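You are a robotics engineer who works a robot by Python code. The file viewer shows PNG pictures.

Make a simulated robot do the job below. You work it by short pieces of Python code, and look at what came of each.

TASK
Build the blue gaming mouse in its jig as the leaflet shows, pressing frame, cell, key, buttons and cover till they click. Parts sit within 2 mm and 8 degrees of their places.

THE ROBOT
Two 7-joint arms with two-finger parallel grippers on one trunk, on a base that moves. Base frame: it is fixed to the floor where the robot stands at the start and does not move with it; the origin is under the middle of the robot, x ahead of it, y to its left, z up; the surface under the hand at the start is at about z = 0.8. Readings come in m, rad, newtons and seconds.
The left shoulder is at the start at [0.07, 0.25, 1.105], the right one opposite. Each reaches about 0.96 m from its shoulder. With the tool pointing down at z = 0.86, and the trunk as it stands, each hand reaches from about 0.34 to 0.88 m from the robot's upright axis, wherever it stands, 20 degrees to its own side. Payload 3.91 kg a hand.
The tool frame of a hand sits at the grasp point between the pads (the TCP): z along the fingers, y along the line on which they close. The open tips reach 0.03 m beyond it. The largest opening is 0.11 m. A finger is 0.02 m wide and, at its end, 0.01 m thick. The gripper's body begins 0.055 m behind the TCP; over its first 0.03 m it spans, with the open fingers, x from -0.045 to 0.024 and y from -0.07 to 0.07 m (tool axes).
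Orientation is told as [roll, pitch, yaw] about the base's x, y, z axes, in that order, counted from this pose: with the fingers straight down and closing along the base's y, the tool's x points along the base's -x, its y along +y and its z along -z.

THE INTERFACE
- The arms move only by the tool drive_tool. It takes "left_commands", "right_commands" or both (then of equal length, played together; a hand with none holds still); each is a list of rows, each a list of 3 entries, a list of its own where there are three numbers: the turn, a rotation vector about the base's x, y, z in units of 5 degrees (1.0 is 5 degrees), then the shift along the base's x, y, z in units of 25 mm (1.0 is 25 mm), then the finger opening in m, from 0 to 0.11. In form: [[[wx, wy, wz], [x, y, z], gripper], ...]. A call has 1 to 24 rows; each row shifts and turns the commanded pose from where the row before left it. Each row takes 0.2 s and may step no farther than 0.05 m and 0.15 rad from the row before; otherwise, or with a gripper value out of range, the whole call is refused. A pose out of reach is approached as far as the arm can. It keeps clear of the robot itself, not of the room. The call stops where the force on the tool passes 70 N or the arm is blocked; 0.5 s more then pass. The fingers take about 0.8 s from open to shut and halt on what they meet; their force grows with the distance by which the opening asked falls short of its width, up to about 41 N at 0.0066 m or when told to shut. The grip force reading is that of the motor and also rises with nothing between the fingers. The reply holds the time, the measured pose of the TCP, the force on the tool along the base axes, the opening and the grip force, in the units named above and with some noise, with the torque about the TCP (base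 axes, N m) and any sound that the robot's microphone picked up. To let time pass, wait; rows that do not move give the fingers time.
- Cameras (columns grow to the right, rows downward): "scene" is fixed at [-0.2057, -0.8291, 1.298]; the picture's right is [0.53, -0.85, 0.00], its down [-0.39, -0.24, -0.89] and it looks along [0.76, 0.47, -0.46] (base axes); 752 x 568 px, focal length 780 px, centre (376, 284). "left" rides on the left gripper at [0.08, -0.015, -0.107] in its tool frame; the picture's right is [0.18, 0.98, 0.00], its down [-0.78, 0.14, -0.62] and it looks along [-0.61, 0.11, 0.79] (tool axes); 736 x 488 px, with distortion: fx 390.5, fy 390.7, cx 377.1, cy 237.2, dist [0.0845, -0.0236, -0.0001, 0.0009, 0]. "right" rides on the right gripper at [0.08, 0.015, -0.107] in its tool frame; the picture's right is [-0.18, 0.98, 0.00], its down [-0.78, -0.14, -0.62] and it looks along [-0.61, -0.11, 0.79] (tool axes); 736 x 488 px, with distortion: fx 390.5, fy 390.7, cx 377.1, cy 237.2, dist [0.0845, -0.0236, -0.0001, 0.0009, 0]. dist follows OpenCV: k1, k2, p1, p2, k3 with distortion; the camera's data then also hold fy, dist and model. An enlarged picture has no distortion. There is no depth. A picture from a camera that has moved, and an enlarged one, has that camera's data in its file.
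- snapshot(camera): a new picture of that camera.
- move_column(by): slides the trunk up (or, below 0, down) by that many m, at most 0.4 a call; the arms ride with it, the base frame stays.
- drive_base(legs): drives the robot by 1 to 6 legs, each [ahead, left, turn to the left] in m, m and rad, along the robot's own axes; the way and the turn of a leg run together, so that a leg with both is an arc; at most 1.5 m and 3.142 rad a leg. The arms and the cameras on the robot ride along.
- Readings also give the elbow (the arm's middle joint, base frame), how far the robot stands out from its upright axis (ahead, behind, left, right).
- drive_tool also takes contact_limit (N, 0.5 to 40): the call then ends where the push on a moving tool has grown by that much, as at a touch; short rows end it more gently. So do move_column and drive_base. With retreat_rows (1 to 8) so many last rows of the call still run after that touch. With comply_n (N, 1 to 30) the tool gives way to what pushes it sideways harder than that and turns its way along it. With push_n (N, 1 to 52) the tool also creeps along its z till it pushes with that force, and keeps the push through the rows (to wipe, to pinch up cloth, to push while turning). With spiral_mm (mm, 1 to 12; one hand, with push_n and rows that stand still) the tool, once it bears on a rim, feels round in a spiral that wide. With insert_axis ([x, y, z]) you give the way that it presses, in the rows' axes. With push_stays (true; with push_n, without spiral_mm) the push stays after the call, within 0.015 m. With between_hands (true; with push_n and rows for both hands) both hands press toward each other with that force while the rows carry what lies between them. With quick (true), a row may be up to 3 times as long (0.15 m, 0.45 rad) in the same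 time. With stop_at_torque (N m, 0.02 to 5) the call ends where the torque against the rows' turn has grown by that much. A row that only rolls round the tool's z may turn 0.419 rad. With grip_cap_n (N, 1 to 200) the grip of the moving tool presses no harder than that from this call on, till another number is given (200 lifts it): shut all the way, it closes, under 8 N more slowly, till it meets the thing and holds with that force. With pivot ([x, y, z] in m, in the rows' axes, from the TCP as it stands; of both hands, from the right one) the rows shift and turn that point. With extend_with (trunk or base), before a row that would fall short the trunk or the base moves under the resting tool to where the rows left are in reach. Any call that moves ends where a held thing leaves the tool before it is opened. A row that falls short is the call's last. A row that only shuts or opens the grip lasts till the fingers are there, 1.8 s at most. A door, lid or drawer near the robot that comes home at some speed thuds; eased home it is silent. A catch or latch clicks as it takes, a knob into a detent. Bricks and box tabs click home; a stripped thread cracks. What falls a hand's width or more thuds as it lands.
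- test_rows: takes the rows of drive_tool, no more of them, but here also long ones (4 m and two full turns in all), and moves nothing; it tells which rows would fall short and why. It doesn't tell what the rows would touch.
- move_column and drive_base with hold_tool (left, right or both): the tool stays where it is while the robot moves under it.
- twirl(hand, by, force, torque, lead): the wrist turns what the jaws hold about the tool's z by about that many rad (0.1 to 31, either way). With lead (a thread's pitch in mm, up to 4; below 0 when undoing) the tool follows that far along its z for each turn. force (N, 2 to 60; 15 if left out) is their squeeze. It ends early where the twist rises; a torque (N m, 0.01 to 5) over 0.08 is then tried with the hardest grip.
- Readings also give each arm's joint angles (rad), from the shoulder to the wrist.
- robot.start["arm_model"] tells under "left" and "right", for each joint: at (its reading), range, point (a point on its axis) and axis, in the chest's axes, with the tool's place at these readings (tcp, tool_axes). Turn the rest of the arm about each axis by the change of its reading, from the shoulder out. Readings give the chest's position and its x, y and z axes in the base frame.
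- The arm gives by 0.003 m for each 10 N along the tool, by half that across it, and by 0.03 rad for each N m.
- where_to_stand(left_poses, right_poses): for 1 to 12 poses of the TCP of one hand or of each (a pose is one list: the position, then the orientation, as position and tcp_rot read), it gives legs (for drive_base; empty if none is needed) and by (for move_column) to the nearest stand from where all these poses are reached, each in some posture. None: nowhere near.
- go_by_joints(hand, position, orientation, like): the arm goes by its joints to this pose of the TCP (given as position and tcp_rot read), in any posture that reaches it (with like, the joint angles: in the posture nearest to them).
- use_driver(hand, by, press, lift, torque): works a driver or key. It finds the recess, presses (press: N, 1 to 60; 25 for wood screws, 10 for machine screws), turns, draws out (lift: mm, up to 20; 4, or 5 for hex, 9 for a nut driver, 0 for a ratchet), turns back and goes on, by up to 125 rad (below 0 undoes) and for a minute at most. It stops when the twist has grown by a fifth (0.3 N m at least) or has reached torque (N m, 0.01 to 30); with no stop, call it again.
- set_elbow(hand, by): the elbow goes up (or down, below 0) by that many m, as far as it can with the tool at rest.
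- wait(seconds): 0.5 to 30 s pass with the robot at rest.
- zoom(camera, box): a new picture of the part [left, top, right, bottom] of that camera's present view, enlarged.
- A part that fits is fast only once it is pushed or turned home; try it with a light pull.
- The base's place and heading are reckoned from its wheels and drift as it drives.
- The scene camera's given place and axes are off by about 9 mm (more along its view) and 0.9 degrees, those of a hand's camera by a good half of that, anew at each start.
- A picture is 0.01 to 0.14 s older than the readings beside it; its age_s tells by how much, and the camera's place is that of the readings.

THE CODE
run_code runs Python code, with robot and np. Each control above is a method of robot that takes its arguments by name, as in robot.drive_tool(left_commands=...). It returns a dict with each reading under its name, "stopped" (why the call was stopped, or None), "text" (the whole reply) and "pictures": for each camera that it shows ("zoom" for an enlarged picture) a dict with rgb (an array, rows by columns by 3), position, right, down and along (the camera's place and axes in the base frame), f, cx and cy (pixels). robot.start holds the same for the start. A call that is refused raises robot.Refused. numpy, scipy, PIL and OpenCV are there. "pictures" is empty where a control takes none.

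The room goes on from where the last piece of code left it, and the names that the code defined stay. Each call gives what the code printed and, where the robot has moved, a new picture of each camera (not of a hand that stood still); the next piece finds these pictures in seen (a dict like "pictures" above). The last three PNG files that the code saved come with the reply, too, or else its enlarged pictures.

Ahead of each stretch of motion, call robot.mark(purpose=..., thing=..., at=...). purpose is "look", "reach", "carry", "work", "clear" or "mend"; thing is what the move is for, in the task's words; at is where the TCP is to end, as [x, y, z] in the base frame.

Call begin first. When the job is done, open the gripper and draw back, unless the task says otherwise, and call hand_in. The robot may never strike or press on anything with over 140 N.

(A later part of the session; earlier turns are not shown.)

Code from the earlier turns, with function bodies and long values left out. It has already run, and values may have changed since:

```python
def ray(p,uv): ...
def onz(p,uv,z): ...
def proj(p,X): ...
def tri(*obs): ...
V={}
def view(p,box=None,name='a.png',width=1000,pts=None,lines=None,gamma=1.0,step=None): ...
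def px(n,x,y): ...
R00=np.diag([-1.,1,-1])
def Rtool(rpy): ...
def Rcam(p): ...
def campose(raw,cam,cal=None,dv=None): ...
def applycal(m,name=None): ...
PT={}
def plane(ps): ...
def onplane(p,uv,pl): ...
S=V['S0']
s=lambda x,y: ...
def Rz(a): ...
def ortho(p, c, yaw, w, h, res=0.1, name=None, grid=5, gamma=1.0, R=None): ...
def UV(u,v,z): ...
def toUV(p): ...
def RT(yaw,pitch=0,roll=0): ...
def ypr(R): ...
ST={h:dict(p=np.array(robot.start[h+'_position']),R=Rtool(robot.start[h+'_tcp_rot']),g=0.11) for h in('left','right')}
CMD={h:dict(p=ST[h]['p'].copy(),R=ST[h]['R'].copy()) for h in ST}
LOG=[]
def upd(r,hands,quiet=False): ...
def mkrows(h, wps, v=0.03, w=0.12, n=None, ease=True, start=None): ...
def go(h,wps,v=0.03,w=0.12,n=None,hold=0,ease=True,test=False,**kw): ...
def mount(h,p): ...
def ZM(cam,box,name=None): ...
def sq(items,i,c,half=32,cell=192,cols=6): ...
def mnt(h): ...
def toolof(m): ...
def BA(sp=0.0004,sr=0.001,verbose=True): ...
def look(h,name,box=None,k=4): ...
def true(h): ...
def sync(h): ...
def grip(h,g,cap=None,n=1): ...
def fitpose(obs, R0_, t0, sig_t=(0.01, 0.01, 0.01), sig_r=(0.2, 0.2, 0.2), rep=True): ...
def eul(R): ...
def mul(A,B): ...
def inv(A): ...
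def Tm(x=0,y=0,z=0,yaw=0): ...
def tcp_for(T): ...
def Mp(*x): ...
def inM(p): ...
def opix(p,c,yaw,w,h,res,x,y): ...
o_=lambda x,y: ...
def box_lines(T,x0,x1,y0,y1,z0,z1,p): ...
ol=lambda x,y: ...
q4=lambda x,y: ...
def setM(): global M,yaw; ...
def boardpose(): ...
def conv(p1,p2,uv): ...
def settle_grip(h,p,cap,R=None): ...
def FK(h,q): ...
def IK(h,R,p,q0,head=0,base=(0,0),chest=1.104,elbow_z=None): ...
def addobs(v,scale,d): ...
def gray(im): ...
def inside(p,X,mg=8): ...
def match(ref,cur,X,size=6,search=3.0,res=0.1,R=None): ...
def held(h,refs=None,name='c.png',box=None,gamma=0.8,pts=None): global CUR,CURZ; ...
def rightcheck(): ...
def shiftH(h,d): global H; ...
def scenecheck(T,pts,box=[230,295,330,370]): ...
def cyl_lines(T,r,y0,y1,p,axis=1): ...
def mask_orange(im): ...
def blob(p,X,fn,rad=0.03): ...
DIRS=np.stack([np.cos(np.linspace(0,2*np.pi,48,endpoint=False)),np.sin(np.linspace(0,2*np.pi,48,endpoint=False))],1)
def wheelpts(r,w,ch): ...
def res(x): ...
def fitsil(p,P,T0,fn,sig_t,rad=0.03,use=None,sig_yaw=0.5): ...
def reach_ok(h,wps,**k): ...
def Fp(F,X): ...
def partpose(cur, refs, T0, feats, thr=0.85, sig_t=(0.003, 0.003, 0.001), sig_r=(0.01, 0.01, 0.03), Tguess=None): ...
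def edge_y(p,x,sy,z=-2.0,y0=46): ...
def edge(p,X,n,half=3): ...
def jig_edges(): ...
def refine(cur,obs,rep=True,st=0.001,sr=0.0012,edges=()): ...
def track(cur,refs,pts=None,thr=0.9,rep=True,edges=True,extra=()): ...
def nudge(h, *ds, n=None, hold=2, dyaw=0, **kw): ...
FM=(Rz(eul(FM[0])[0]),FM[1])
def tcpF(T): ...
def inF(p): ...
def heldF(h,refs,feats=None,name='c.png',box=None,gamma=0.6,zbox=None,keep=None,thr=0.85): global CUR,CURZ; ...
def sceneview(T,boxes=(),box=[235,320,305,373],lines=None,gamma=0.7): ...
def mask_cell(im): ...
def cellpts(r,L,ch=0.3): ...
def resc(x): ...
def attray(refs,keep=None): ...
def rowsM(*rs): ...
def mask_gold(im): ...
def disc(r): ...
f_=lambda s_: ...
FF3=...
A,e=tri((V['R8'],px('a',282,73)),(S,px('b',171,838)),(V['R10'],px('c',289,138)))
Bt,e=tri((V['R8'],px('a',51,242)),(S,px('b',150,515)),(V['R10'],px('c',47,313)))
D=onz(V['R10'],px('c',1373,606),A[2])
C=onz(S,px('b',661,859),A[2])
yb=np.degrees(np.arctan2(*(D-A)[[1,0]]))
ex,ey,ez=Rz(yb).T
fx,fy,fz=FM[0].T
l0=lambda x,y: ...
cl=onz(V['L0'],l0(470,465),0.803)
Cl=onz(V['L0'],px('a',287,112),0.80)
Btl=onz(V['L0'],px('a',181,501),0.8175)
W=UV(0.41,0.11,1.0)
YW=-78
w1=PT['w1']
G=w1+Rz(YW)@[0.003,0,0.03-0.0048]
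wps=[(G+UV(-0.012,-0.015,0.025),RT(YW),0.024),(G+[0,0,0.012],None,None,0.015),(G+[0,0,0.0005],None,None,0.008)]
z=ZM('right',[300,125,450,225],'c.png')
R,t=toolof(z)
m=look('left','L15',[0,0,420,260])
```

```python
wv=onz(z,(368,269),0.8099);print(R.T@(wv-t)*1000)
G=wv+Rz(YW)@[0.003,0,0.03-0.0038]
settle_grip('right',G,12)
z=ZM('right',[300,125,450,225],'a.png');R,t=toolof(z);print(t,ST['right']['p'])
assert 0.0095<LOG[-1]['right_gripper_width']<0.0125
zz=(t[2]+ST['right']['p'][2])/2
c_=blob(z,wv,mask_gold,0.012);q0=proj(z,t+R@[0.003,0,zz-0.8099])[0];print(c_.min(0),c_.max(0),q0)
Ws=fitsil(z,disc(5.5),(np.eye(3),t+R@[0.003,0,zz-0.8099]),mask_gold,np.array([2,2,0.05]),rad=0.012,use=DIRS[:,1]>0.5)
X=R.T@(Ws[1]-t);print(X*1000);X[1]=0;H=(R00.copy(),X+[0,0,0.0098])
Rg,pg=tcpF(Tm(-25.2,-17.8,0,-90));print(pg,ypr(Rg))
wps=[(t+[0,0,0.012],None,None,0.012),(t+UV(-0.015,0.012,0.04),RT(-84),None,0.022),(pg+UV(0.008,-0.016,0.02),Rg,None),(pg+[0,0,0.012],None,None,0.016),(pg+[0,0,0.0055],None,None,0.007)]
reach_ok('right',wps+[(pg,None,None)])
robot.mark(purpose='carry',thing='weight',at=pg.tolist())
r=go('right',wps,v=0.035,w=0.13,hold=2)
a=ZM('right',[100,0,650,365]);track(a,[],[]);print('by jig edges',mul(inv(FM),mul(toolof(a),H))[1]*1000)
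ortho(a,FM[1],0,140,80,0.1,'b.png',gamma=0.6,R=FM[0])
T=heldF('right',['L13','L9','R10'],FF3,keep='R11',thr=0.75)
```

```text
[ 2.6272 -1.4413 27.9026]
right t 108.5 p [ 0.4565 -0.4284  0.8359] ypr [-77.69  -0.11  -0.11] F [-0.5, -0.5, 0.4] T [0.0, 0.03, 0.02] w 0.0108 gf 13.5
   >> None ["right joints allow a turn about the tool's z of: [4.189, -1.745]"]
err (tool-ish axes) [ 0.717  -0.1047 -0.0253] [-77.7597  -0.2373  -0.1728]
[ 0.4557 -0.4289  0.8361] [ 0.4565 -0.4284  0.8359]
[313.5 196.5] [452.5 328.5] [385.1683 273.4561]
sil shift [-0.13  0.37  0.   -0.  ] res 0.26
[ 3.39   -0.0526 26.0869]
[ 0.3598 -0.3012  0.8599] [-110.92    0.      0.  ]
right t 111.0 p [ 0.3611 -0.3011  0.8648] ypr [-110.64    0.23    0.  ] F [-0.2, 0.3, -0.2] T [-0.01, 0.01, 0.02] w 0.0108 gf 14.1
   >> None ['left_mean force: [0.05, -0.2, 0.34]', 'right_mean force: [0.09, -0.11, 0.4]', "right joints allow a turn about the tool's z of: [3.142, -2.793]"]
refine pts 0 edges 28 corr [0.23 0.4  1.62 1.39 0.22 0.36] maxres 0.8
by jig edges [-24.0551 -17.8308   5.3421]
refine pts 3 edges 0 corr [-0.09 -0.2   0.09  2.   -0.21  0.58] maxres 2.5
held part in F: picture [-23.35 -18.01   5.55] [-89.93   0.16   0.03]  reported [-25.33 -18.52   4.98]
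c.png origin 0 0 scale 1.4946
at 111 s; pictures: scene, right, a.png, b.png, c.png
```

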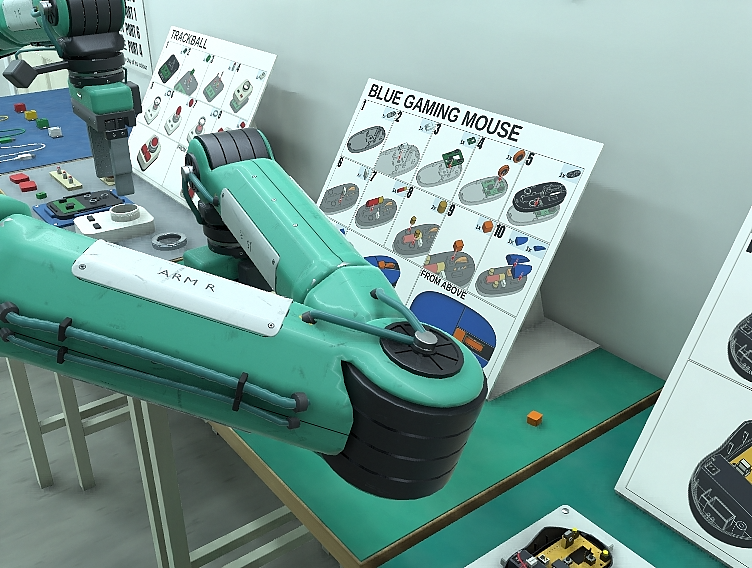

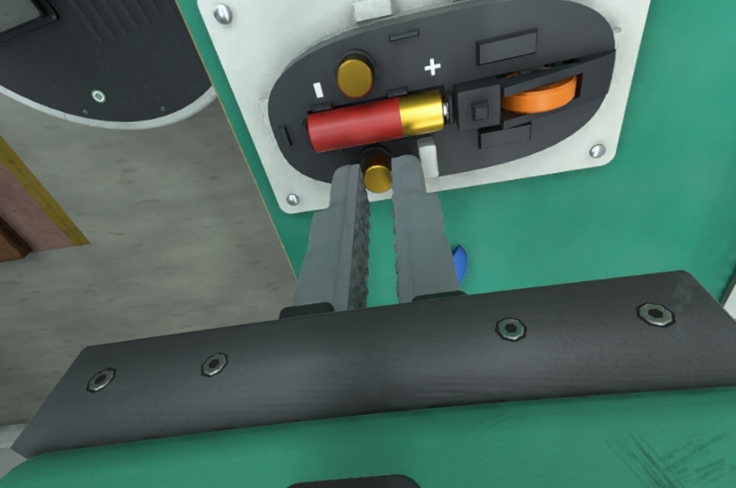

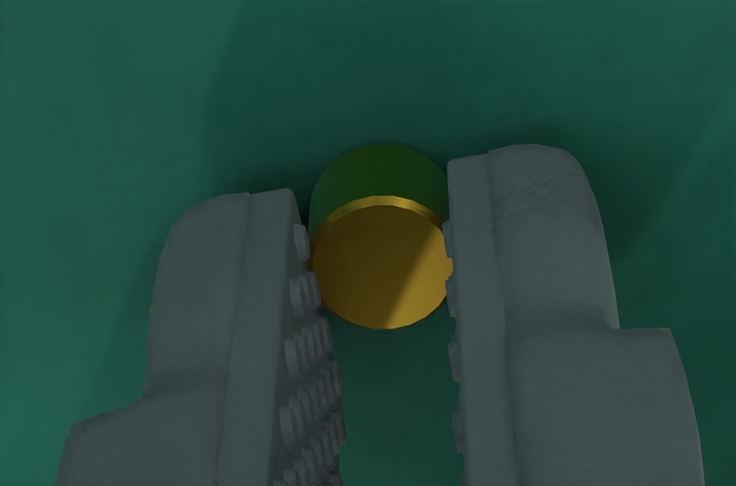

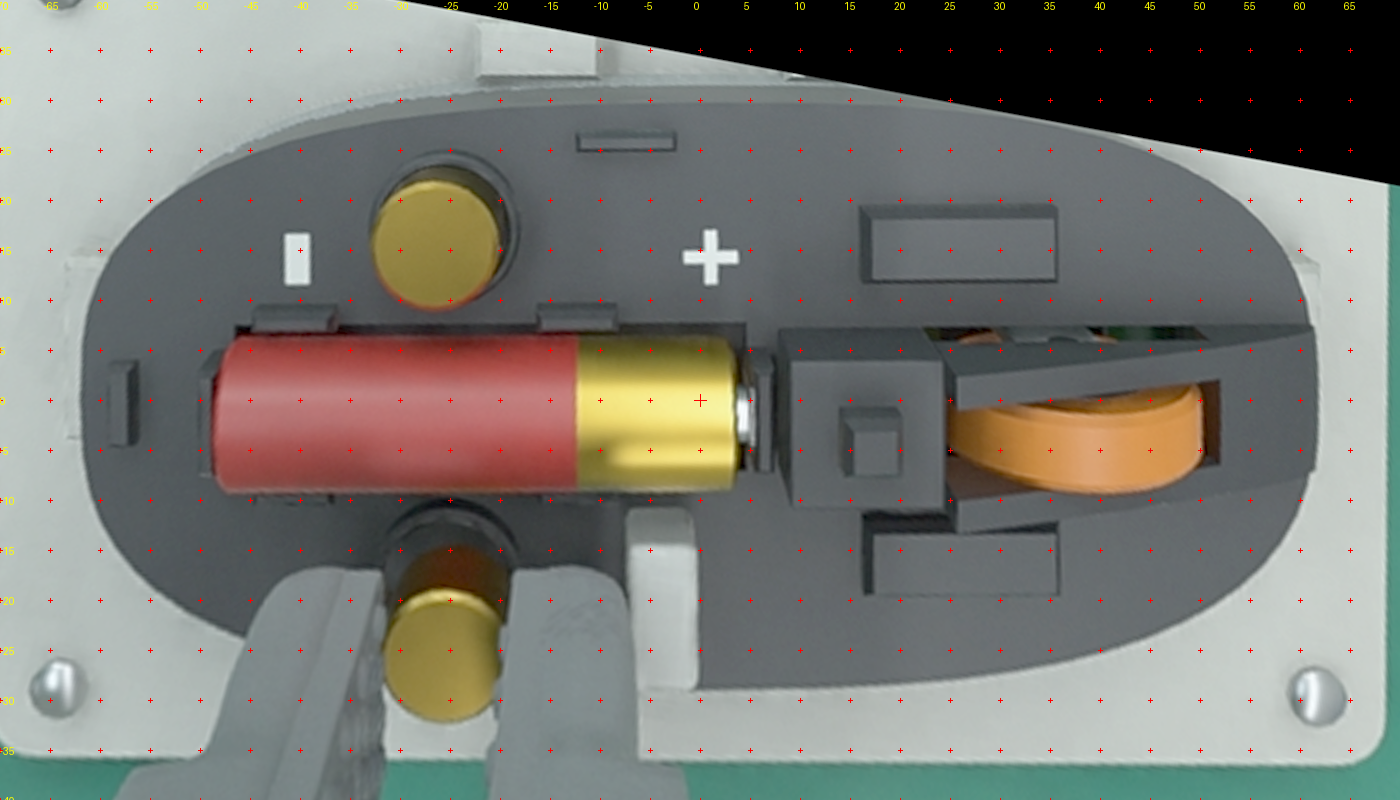

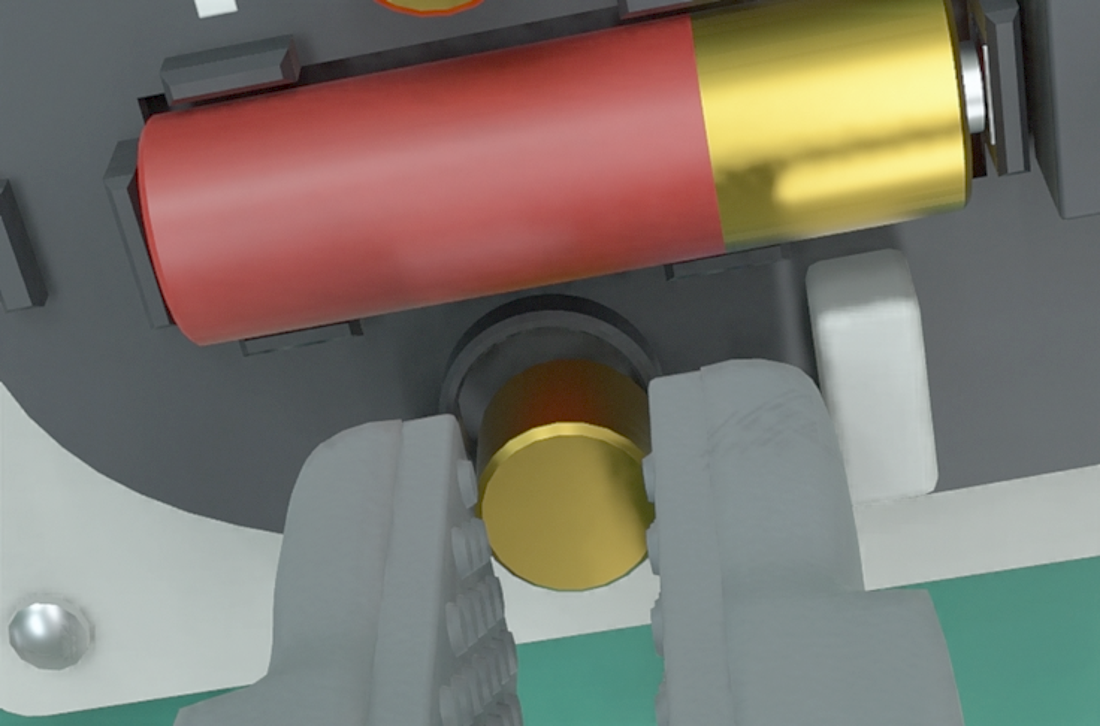

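```python
r=nudge('right',(-1.2,0.3,-0.8),(0,0,-1.0),(0,0,-1.2),(0,0,-1.3),(0,0,-1.3),contact_limit=4)
FF4=FF3+[(15.4,0,13),(35,18,2.5),(61.3,7,0),(8.5,7,5)]
T=heldF('right',['R11'],FF4)
```

```text
right t 112.3 p [ 0.358  -0.3003  0.8615] ypr [-110.64    0.23    0.  ] F [0.7, -0.2, 0.5] T [0.02, 0.01, 0.0] w 0.0108 gf 14.3
   >> stopped in row 4 (right hand): the force on the tool changed by as much as was asked; the commanded pose now lies on the row's line, as far along as the tool got ["right joints allow a turn about the tool's z of: [3.142, -2.793]", "stopped in row 4 (right hand): the force on the tool changed by as much as was asked; the commanded pose now lies on the row's line, as far along as the tool got"]
refine pts 10 edges 0 corr [-0.08 -0.1   0.14  0.9  -0.78 -0.14] maxres 0.5
held part in F: picture [-25.68 -17.84   3.41] [-89.82   0.21  -0.09]  reported [-26.82 -17.43   3.54]
c.png origin 0 0 scale 1.4946
at 112 s; pictures: scene, c.png
```

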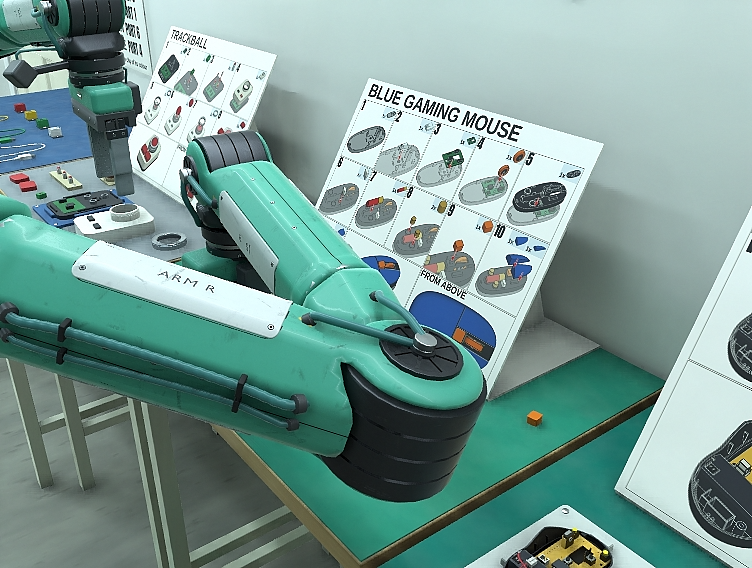

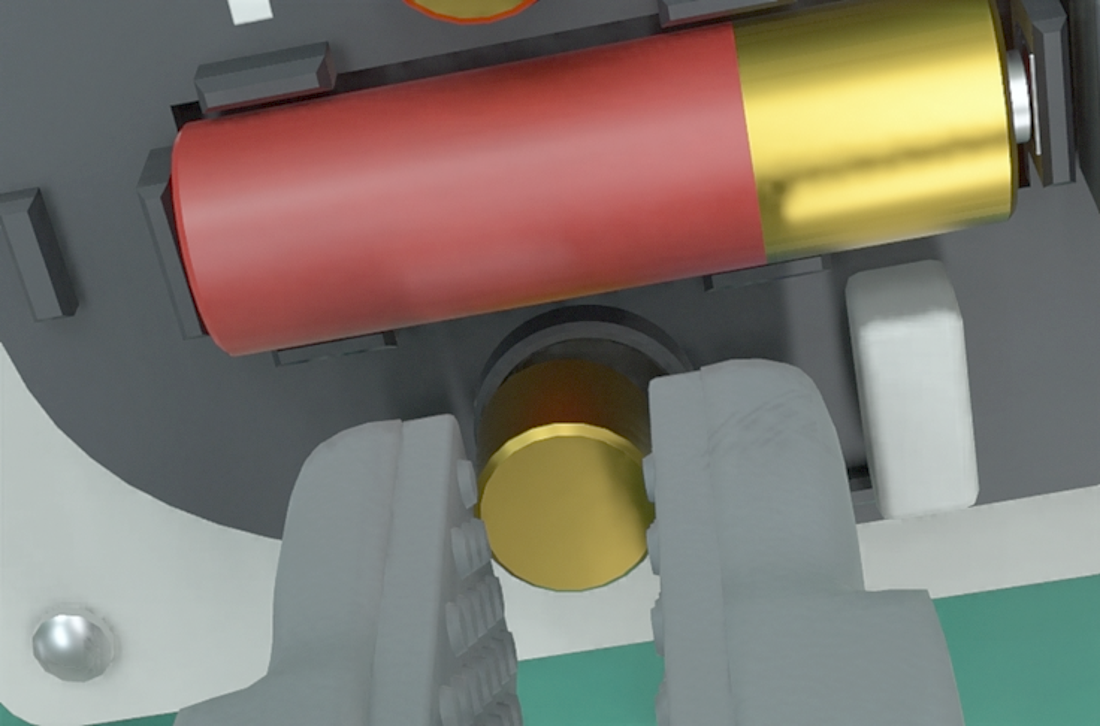

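```python
shiftH('right',(-0.05,-0.3,-0.6))
r=nudge('right',(0.8,0.5,0),(0,0,-0.3),(0,0,-1.0),(0,0,-1.6),contact_limit=4)
T=heldF('right',['R11'],FF4)
```

```text
right t 113.7 p [ 0.3595 -0.3003  0.8592] ypr [-111.15    0.23   -0.17] F [-0.1, 0.4, -0.2] T [0.0, -0.02, 0.01] w 0.0108 gf 14.2
   >> None ['left_mean force: [-0.31, -0.06, 0.09]', 'right_mean force: [-0.04, -0.34, 0.08]', "right joints allow a turn about the tool's z of: [3.142, -2.793]"]
refine pts 10 edges 0 corr [ 0.08  0.32  4.15  1.45 -0.74 -0.53] maxres 1.1
held part in F: picture [-24.81 -17.55  -0.29] [-90.11   0.21  -0.07]  reported [-26.69 -17.32   0.23]
c.png origin 0 0 scale 1.4946
at 114 s; pictures: scene, right, c.png
```

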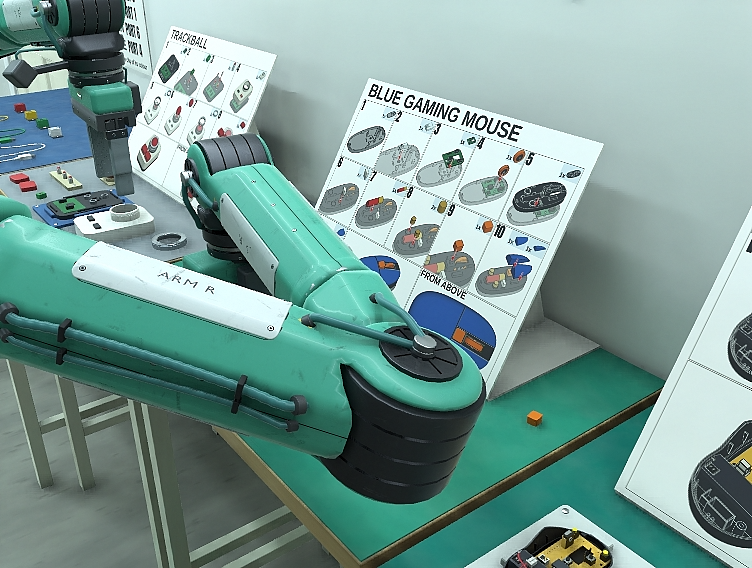

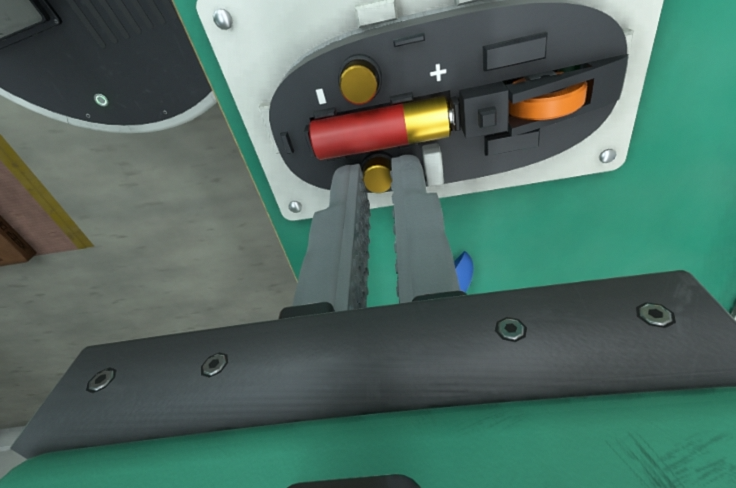

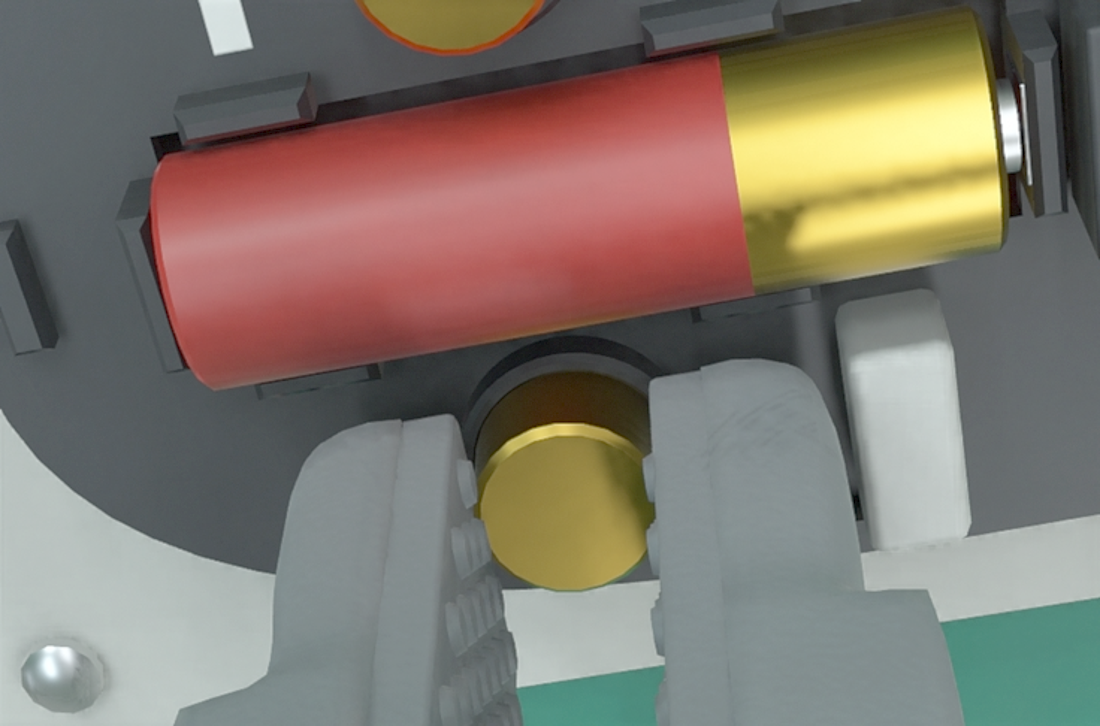

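```python
robot.mark(purpose='clear',thing='weight',at=(CMD['right']['p']+[0,0,0.015]).tolist())
grip('right',0.0142)
T=heldF('right',['R11'],FF4)
LP=plane([PT[n] for n in('leafBRin','arrow11','arrow9','cross','linebot','junc')])
n=LP[1];ex=np.cross([0,0,1],n);ex/=np.linalg.norm(ex);RL=np.stack([ex,np.cross(n,ex),n],1)
ortho(V['R0'],onplane(V['R0'],np.array((668,357))/.4921,LP),0,170,100,0.12,'a.png',grid=20,R=RL,gamma=0.8)
ortho(V['R1'],PT['key'],-8.5,30,30,0.05,'b.png',grid=2);print(PT['key'],toUV(PT['key']))
```

```text
right t 114.3 p [ 0.3598 -0.3003  0.8592] ypr [-111.15    0.23   -0.29] F [-0.4, 0.7, -0.6] T [0.01, 0.0, -0.03] w 0.0137 gf 0.0
   >> None ['left_mean force: [-0.01, 0.34, 0.08]', 'right_mean force: [-0.24, -0.19, -0.39]', "right joints allow a turn about the tool's z of: [3.142, -2.793]"]
refine pts 11 edges 0 corr [ 0.05  0.21  4.35  1.44 -0.72 -0.51] maxres 0.9
held part in F: picture [-24.59 -17.42  -0.19] [-90.1    0.24  -0.14]  reported [-26.48 -17.2    0.32]
c.png origin 0 0 scale 1.4946
[ 0.4476 -0.6171  0.8084] [ 0.639  -0.4158  0.8084]
at 114 s; pictures: scene, right, c.png, a.png, b.png
```

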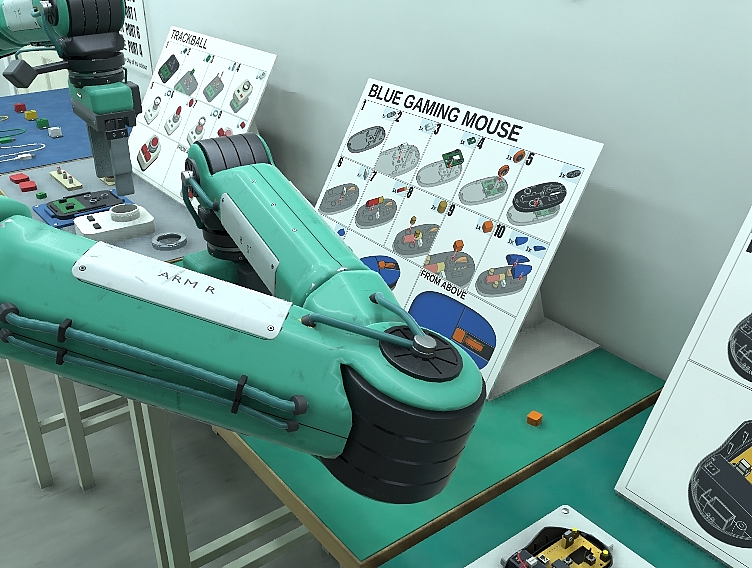

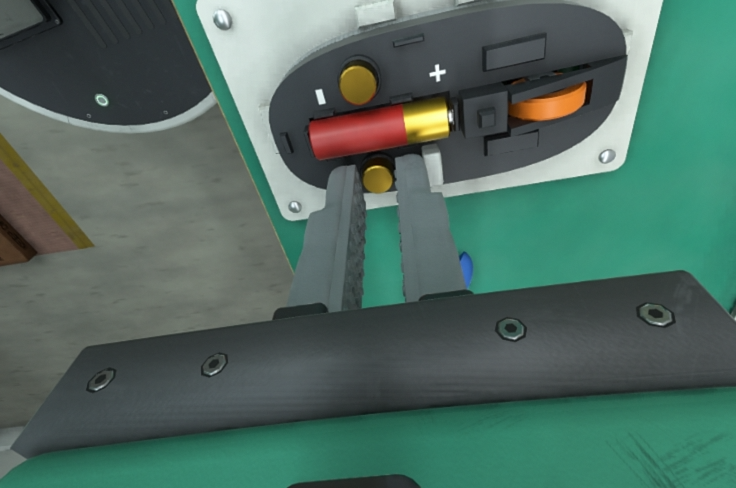

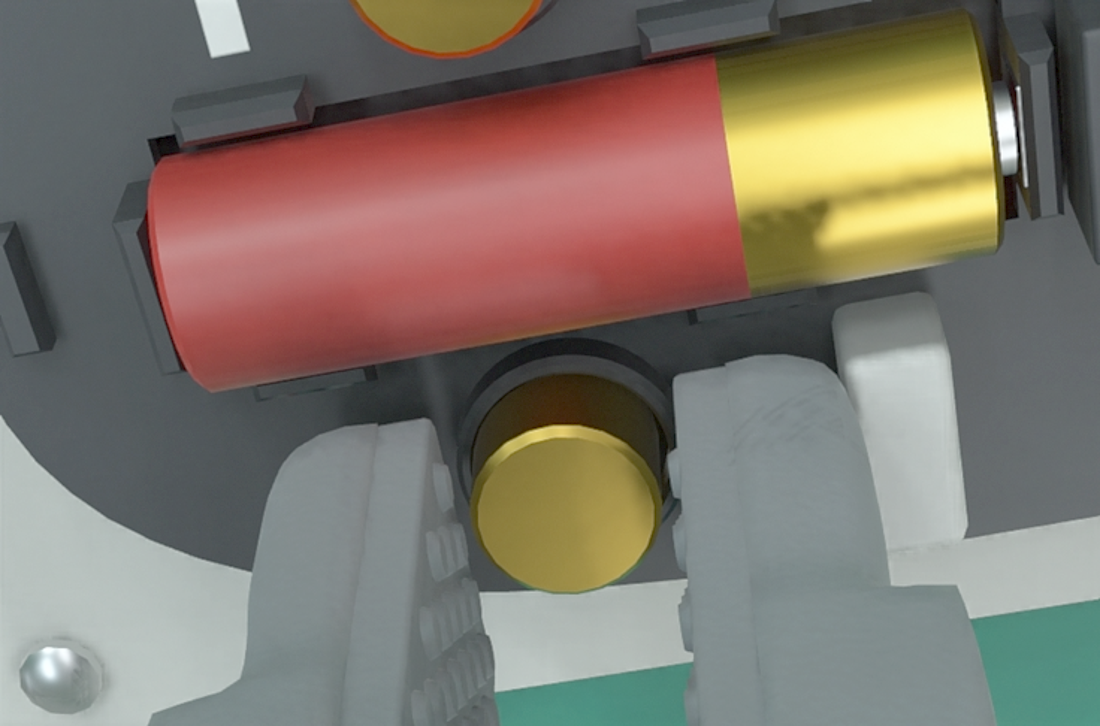

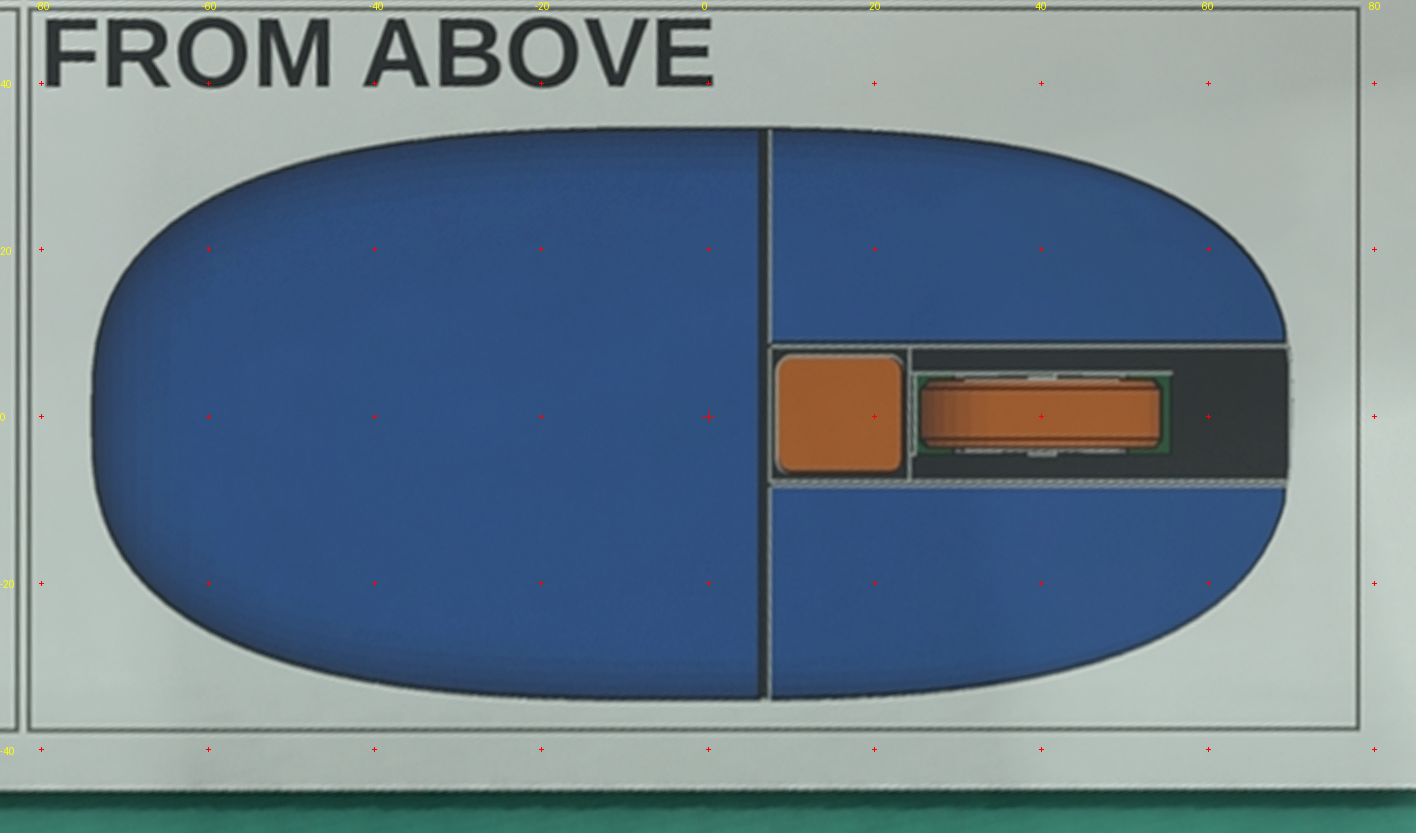

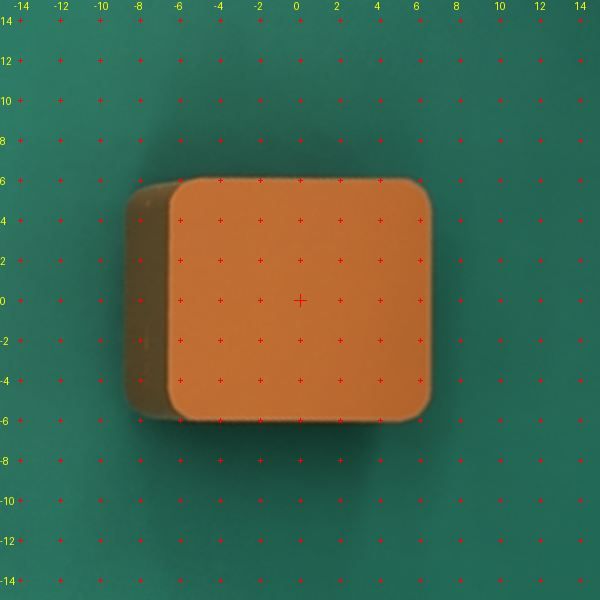

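```python
s=ZM('scene',[0,0,752,568]);view(s,None,'a.png',1200)
view(V['S0'],None,'b.png',1500)
view(V['R1'],None,'c.png',1500)
```

```text
a.png origin 0 0 scale 1.5957
b.png origin 0 0 scale 0.5194
c.png origin 0 0 scale 0.5278
at 114 s; pictures: a.png, b.png, c.png
```

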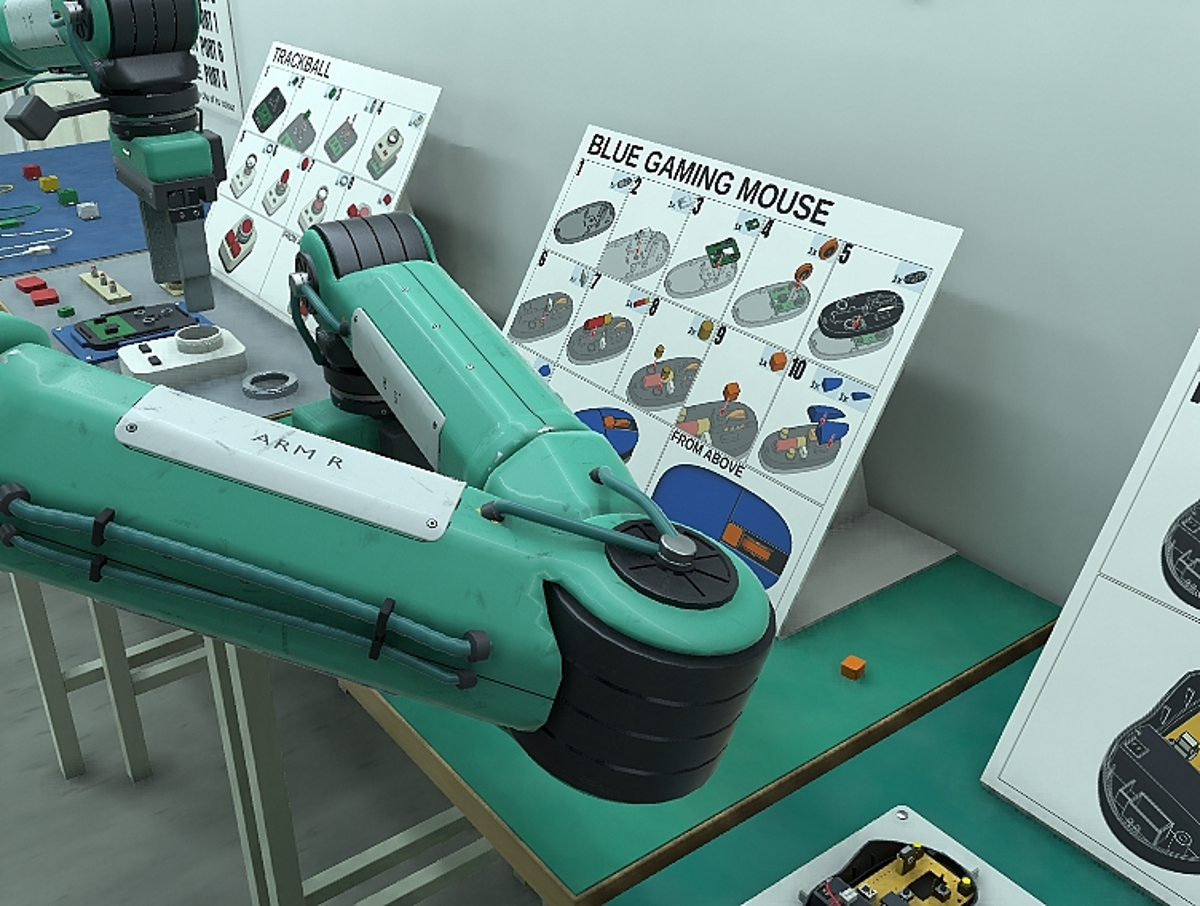

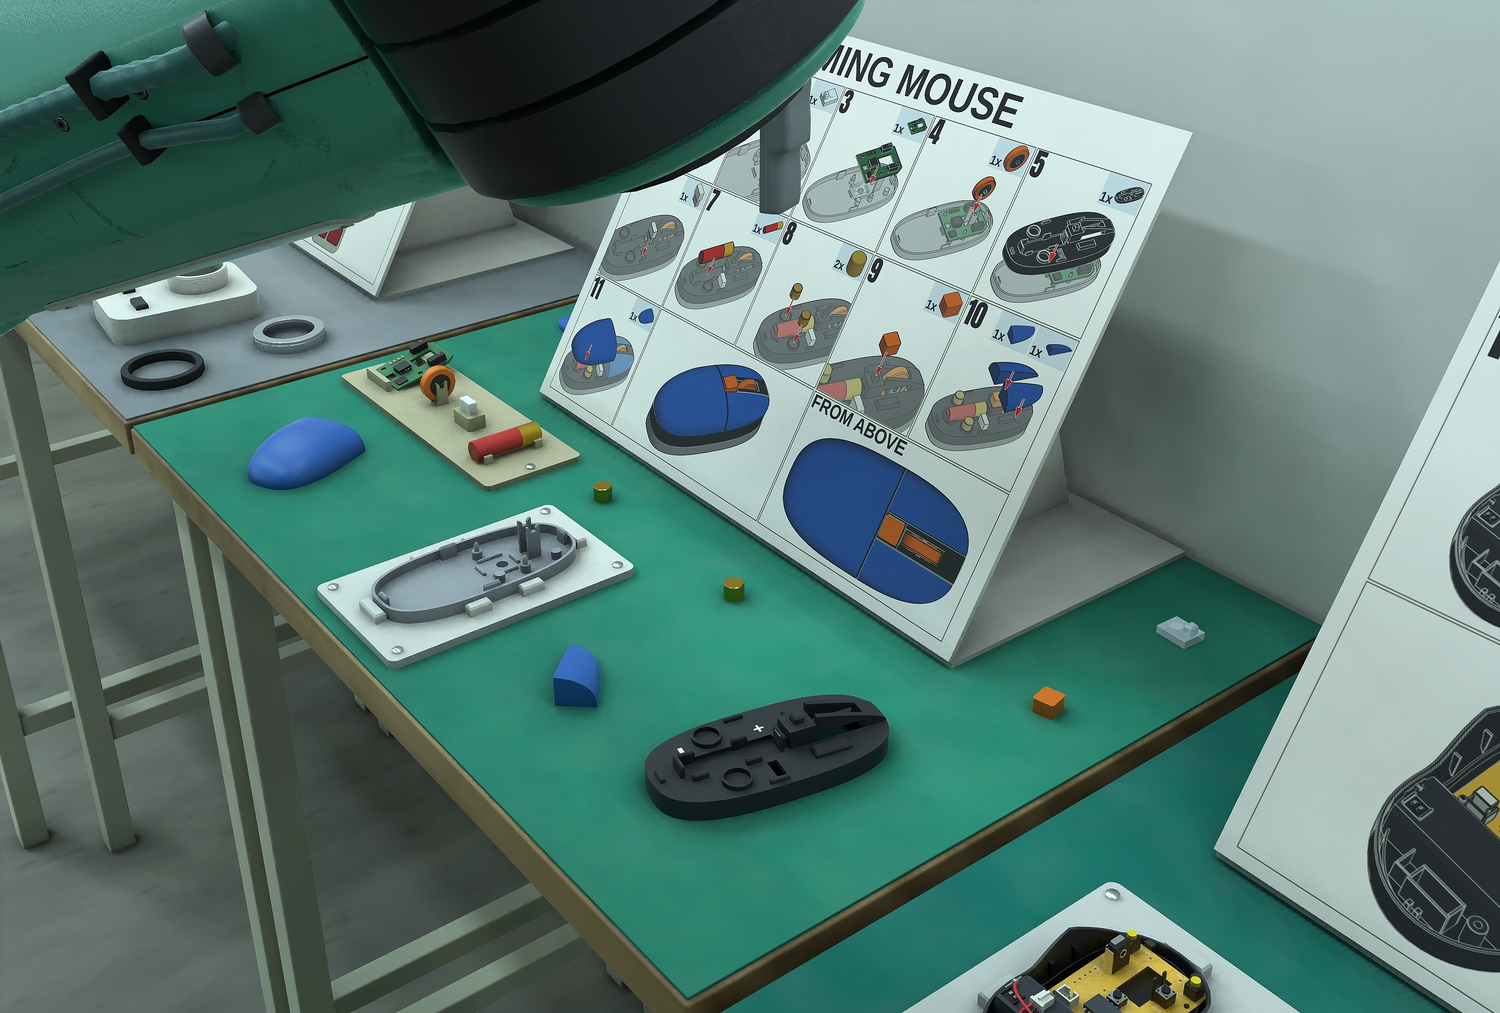

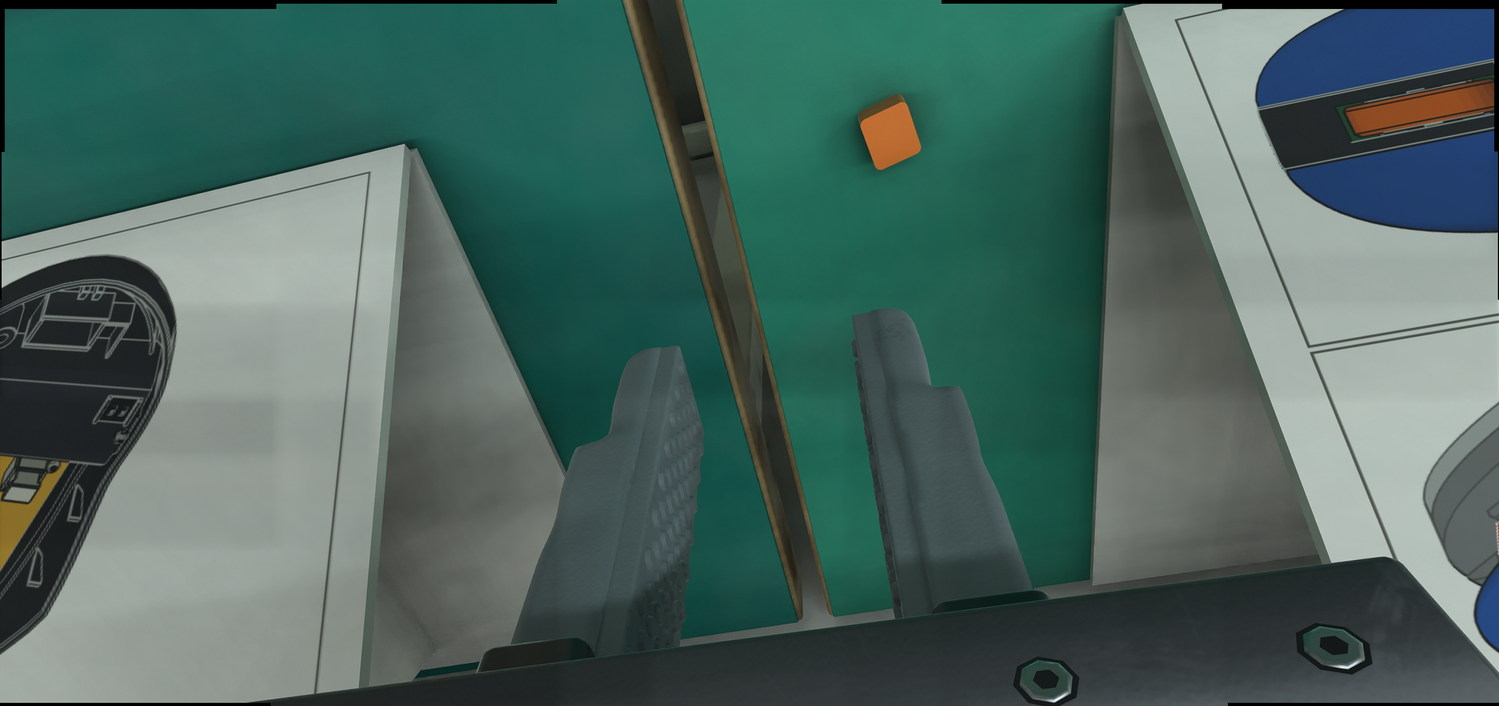

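```python
k=ZM('scene',[514,403,554,433]);view(k,None,'a.png',900)
z=ZM('scene',[420,205,560,310]);view(z,None,'b.png',1300)
q=proj(V['R1'],PT['key'])[0];view(V['R1'],[q[0]-110,q[1]-110,q[0]+110,q[1]+110],'c.png',1000)
```

```text
a.png origin 0 0 scale 1.1968
b.png origin 0 0 scale 1.7287
c.png origin 1579 149 scale 3.6364
at 114 s; pictures: a.png, b.png, c.png
```

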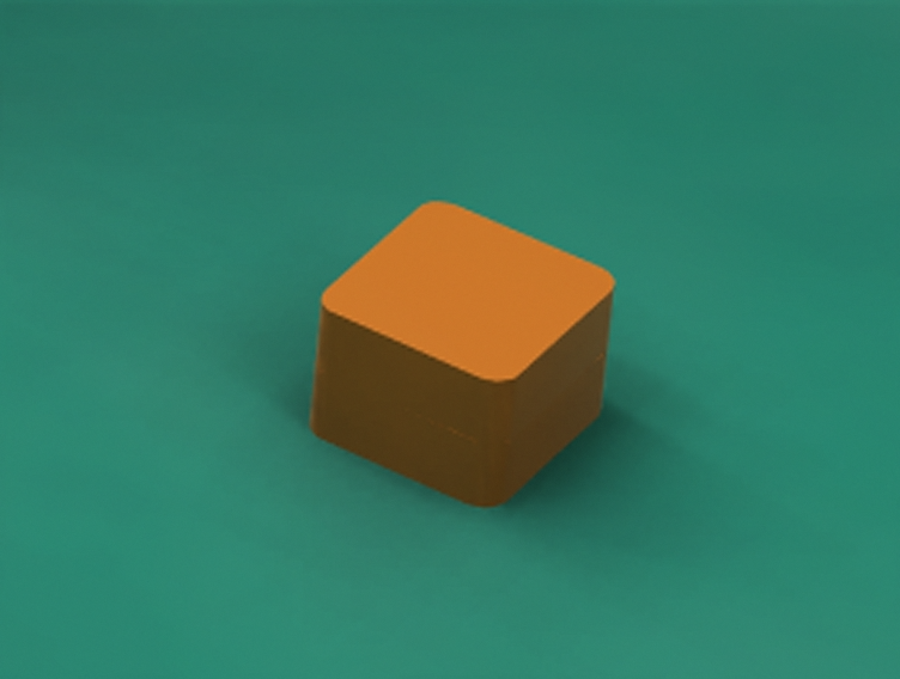

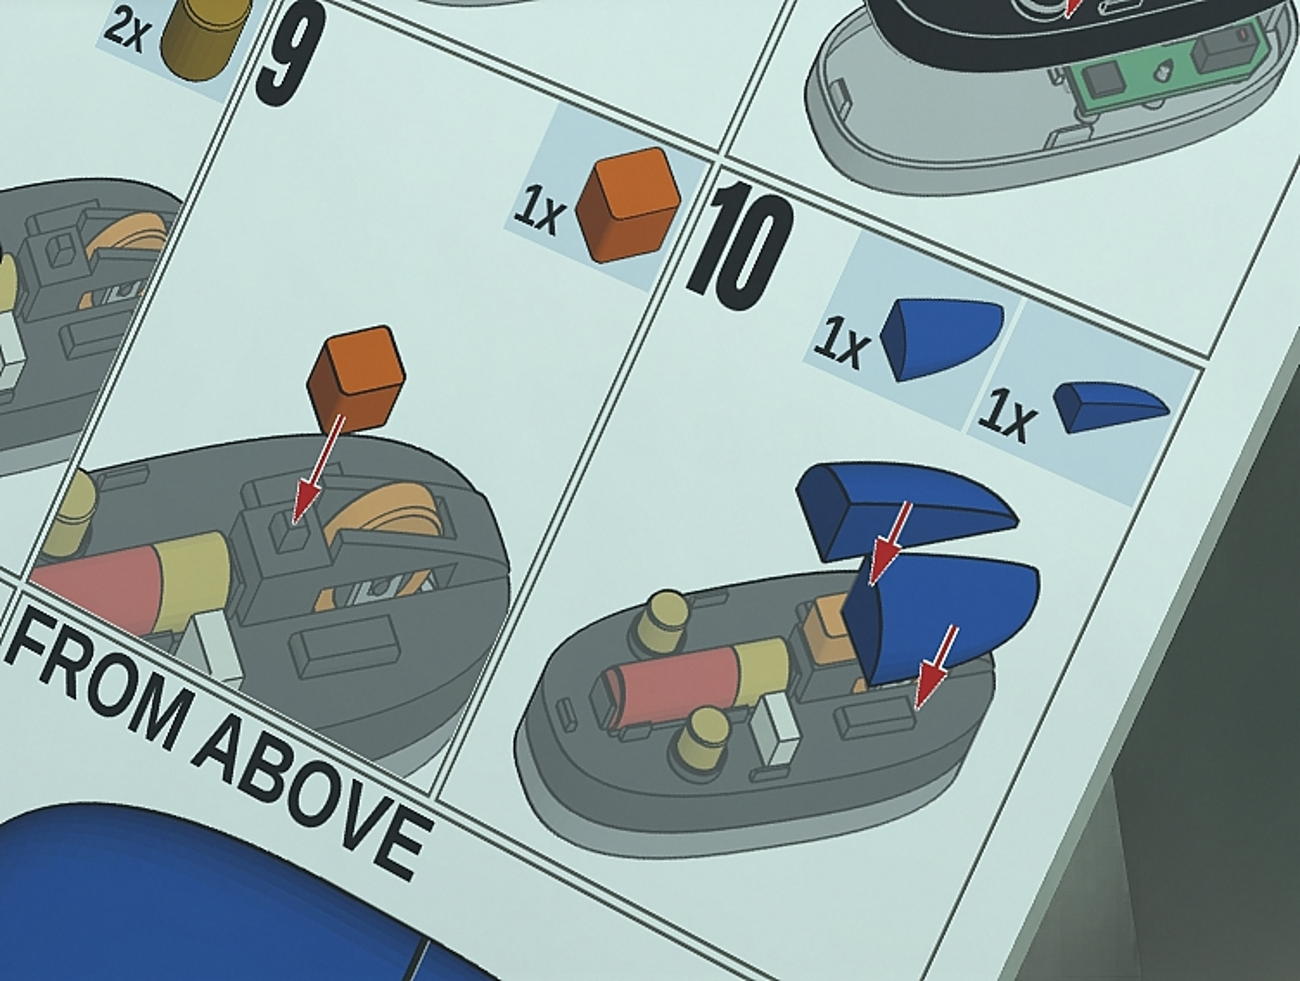

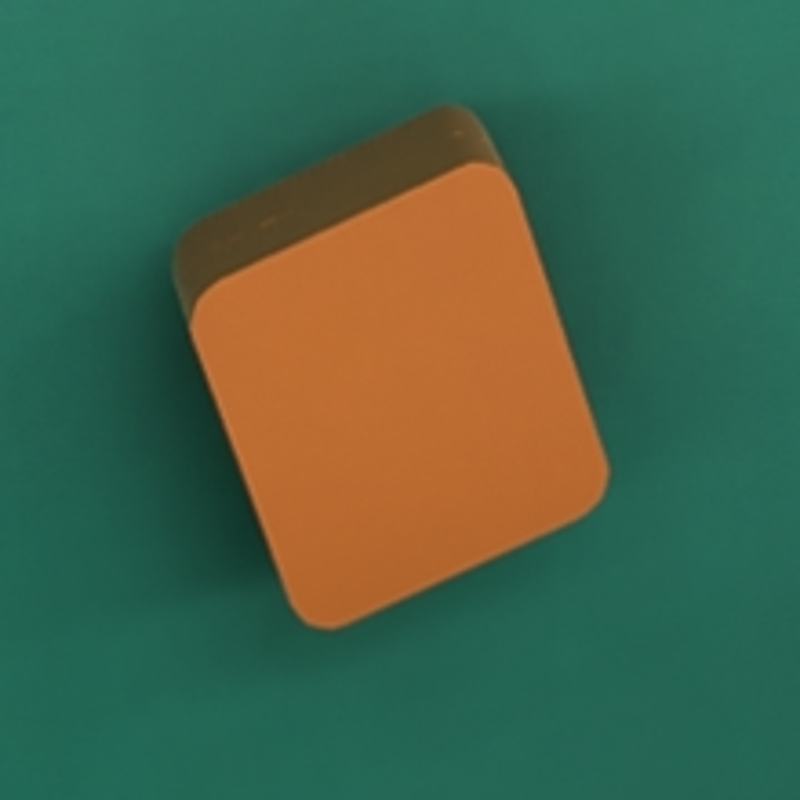

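```python
g=ZM('scene',[0,40,200,200]);Rl,tl=true('left')
view(g,None,'a.png',1100,gamma=0.7,lines=box_lines((Rl,tl),-45,24,-70,70,-85,-55,g)+box_lines((Rl,tl),-24,24,-70,70,-85,-55,g))
ortho(V['R1'],PT['key'],-8.5,30,30,0.04,'b.png',grid=2)
p0=CMD['right']['p'].copy()
pk=PT['key']+Rz(-8.5)@[-0.004,0,0];pk[2]=0.833
wps=[(p0+[0,0,0.022],None,None,0.012),(p0+[0.0,-0.05,0.035],RT(-95),0.02),(pk+[-0.012,0.004,0.04],RT(-8.5),0.028),(pk+[0,0,0.014],None,None,0.015),(pk,None,None)]
go('right',wps,v=0.04,w=0.14,test=True)
print(LOG[-1]['right_joints'] if 'right_joints' in LOG[-1] else LOG[-1].keys())
```

```text
a.png origin 0 0 scale 1.4628
19 every row is in reach
dict_keys(['stopped', 'text', 'clock', 'left_position', 'left_tcp_rot', 'left_force', 'left_mean force', 'left_torque', 'left_gripper_width', 'left_grasp_force', 'left_joint angles', 'left_elbow', 'right_position', 'right_tcp_rot', 'right_force', 'right_mean force', 'right_torque', 'right_gripper_width', 'right_grasp_force', 'right_joint angles', 'right_elbow', "right joints allow a turn about the tool's z of", 'trunk travel left (down, up)', 'robot x, y, heading', 'stands out', 'chest position', 'chest axes', 'pictures'])
at 114 s; pictures: scene, a.png, b.png
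```

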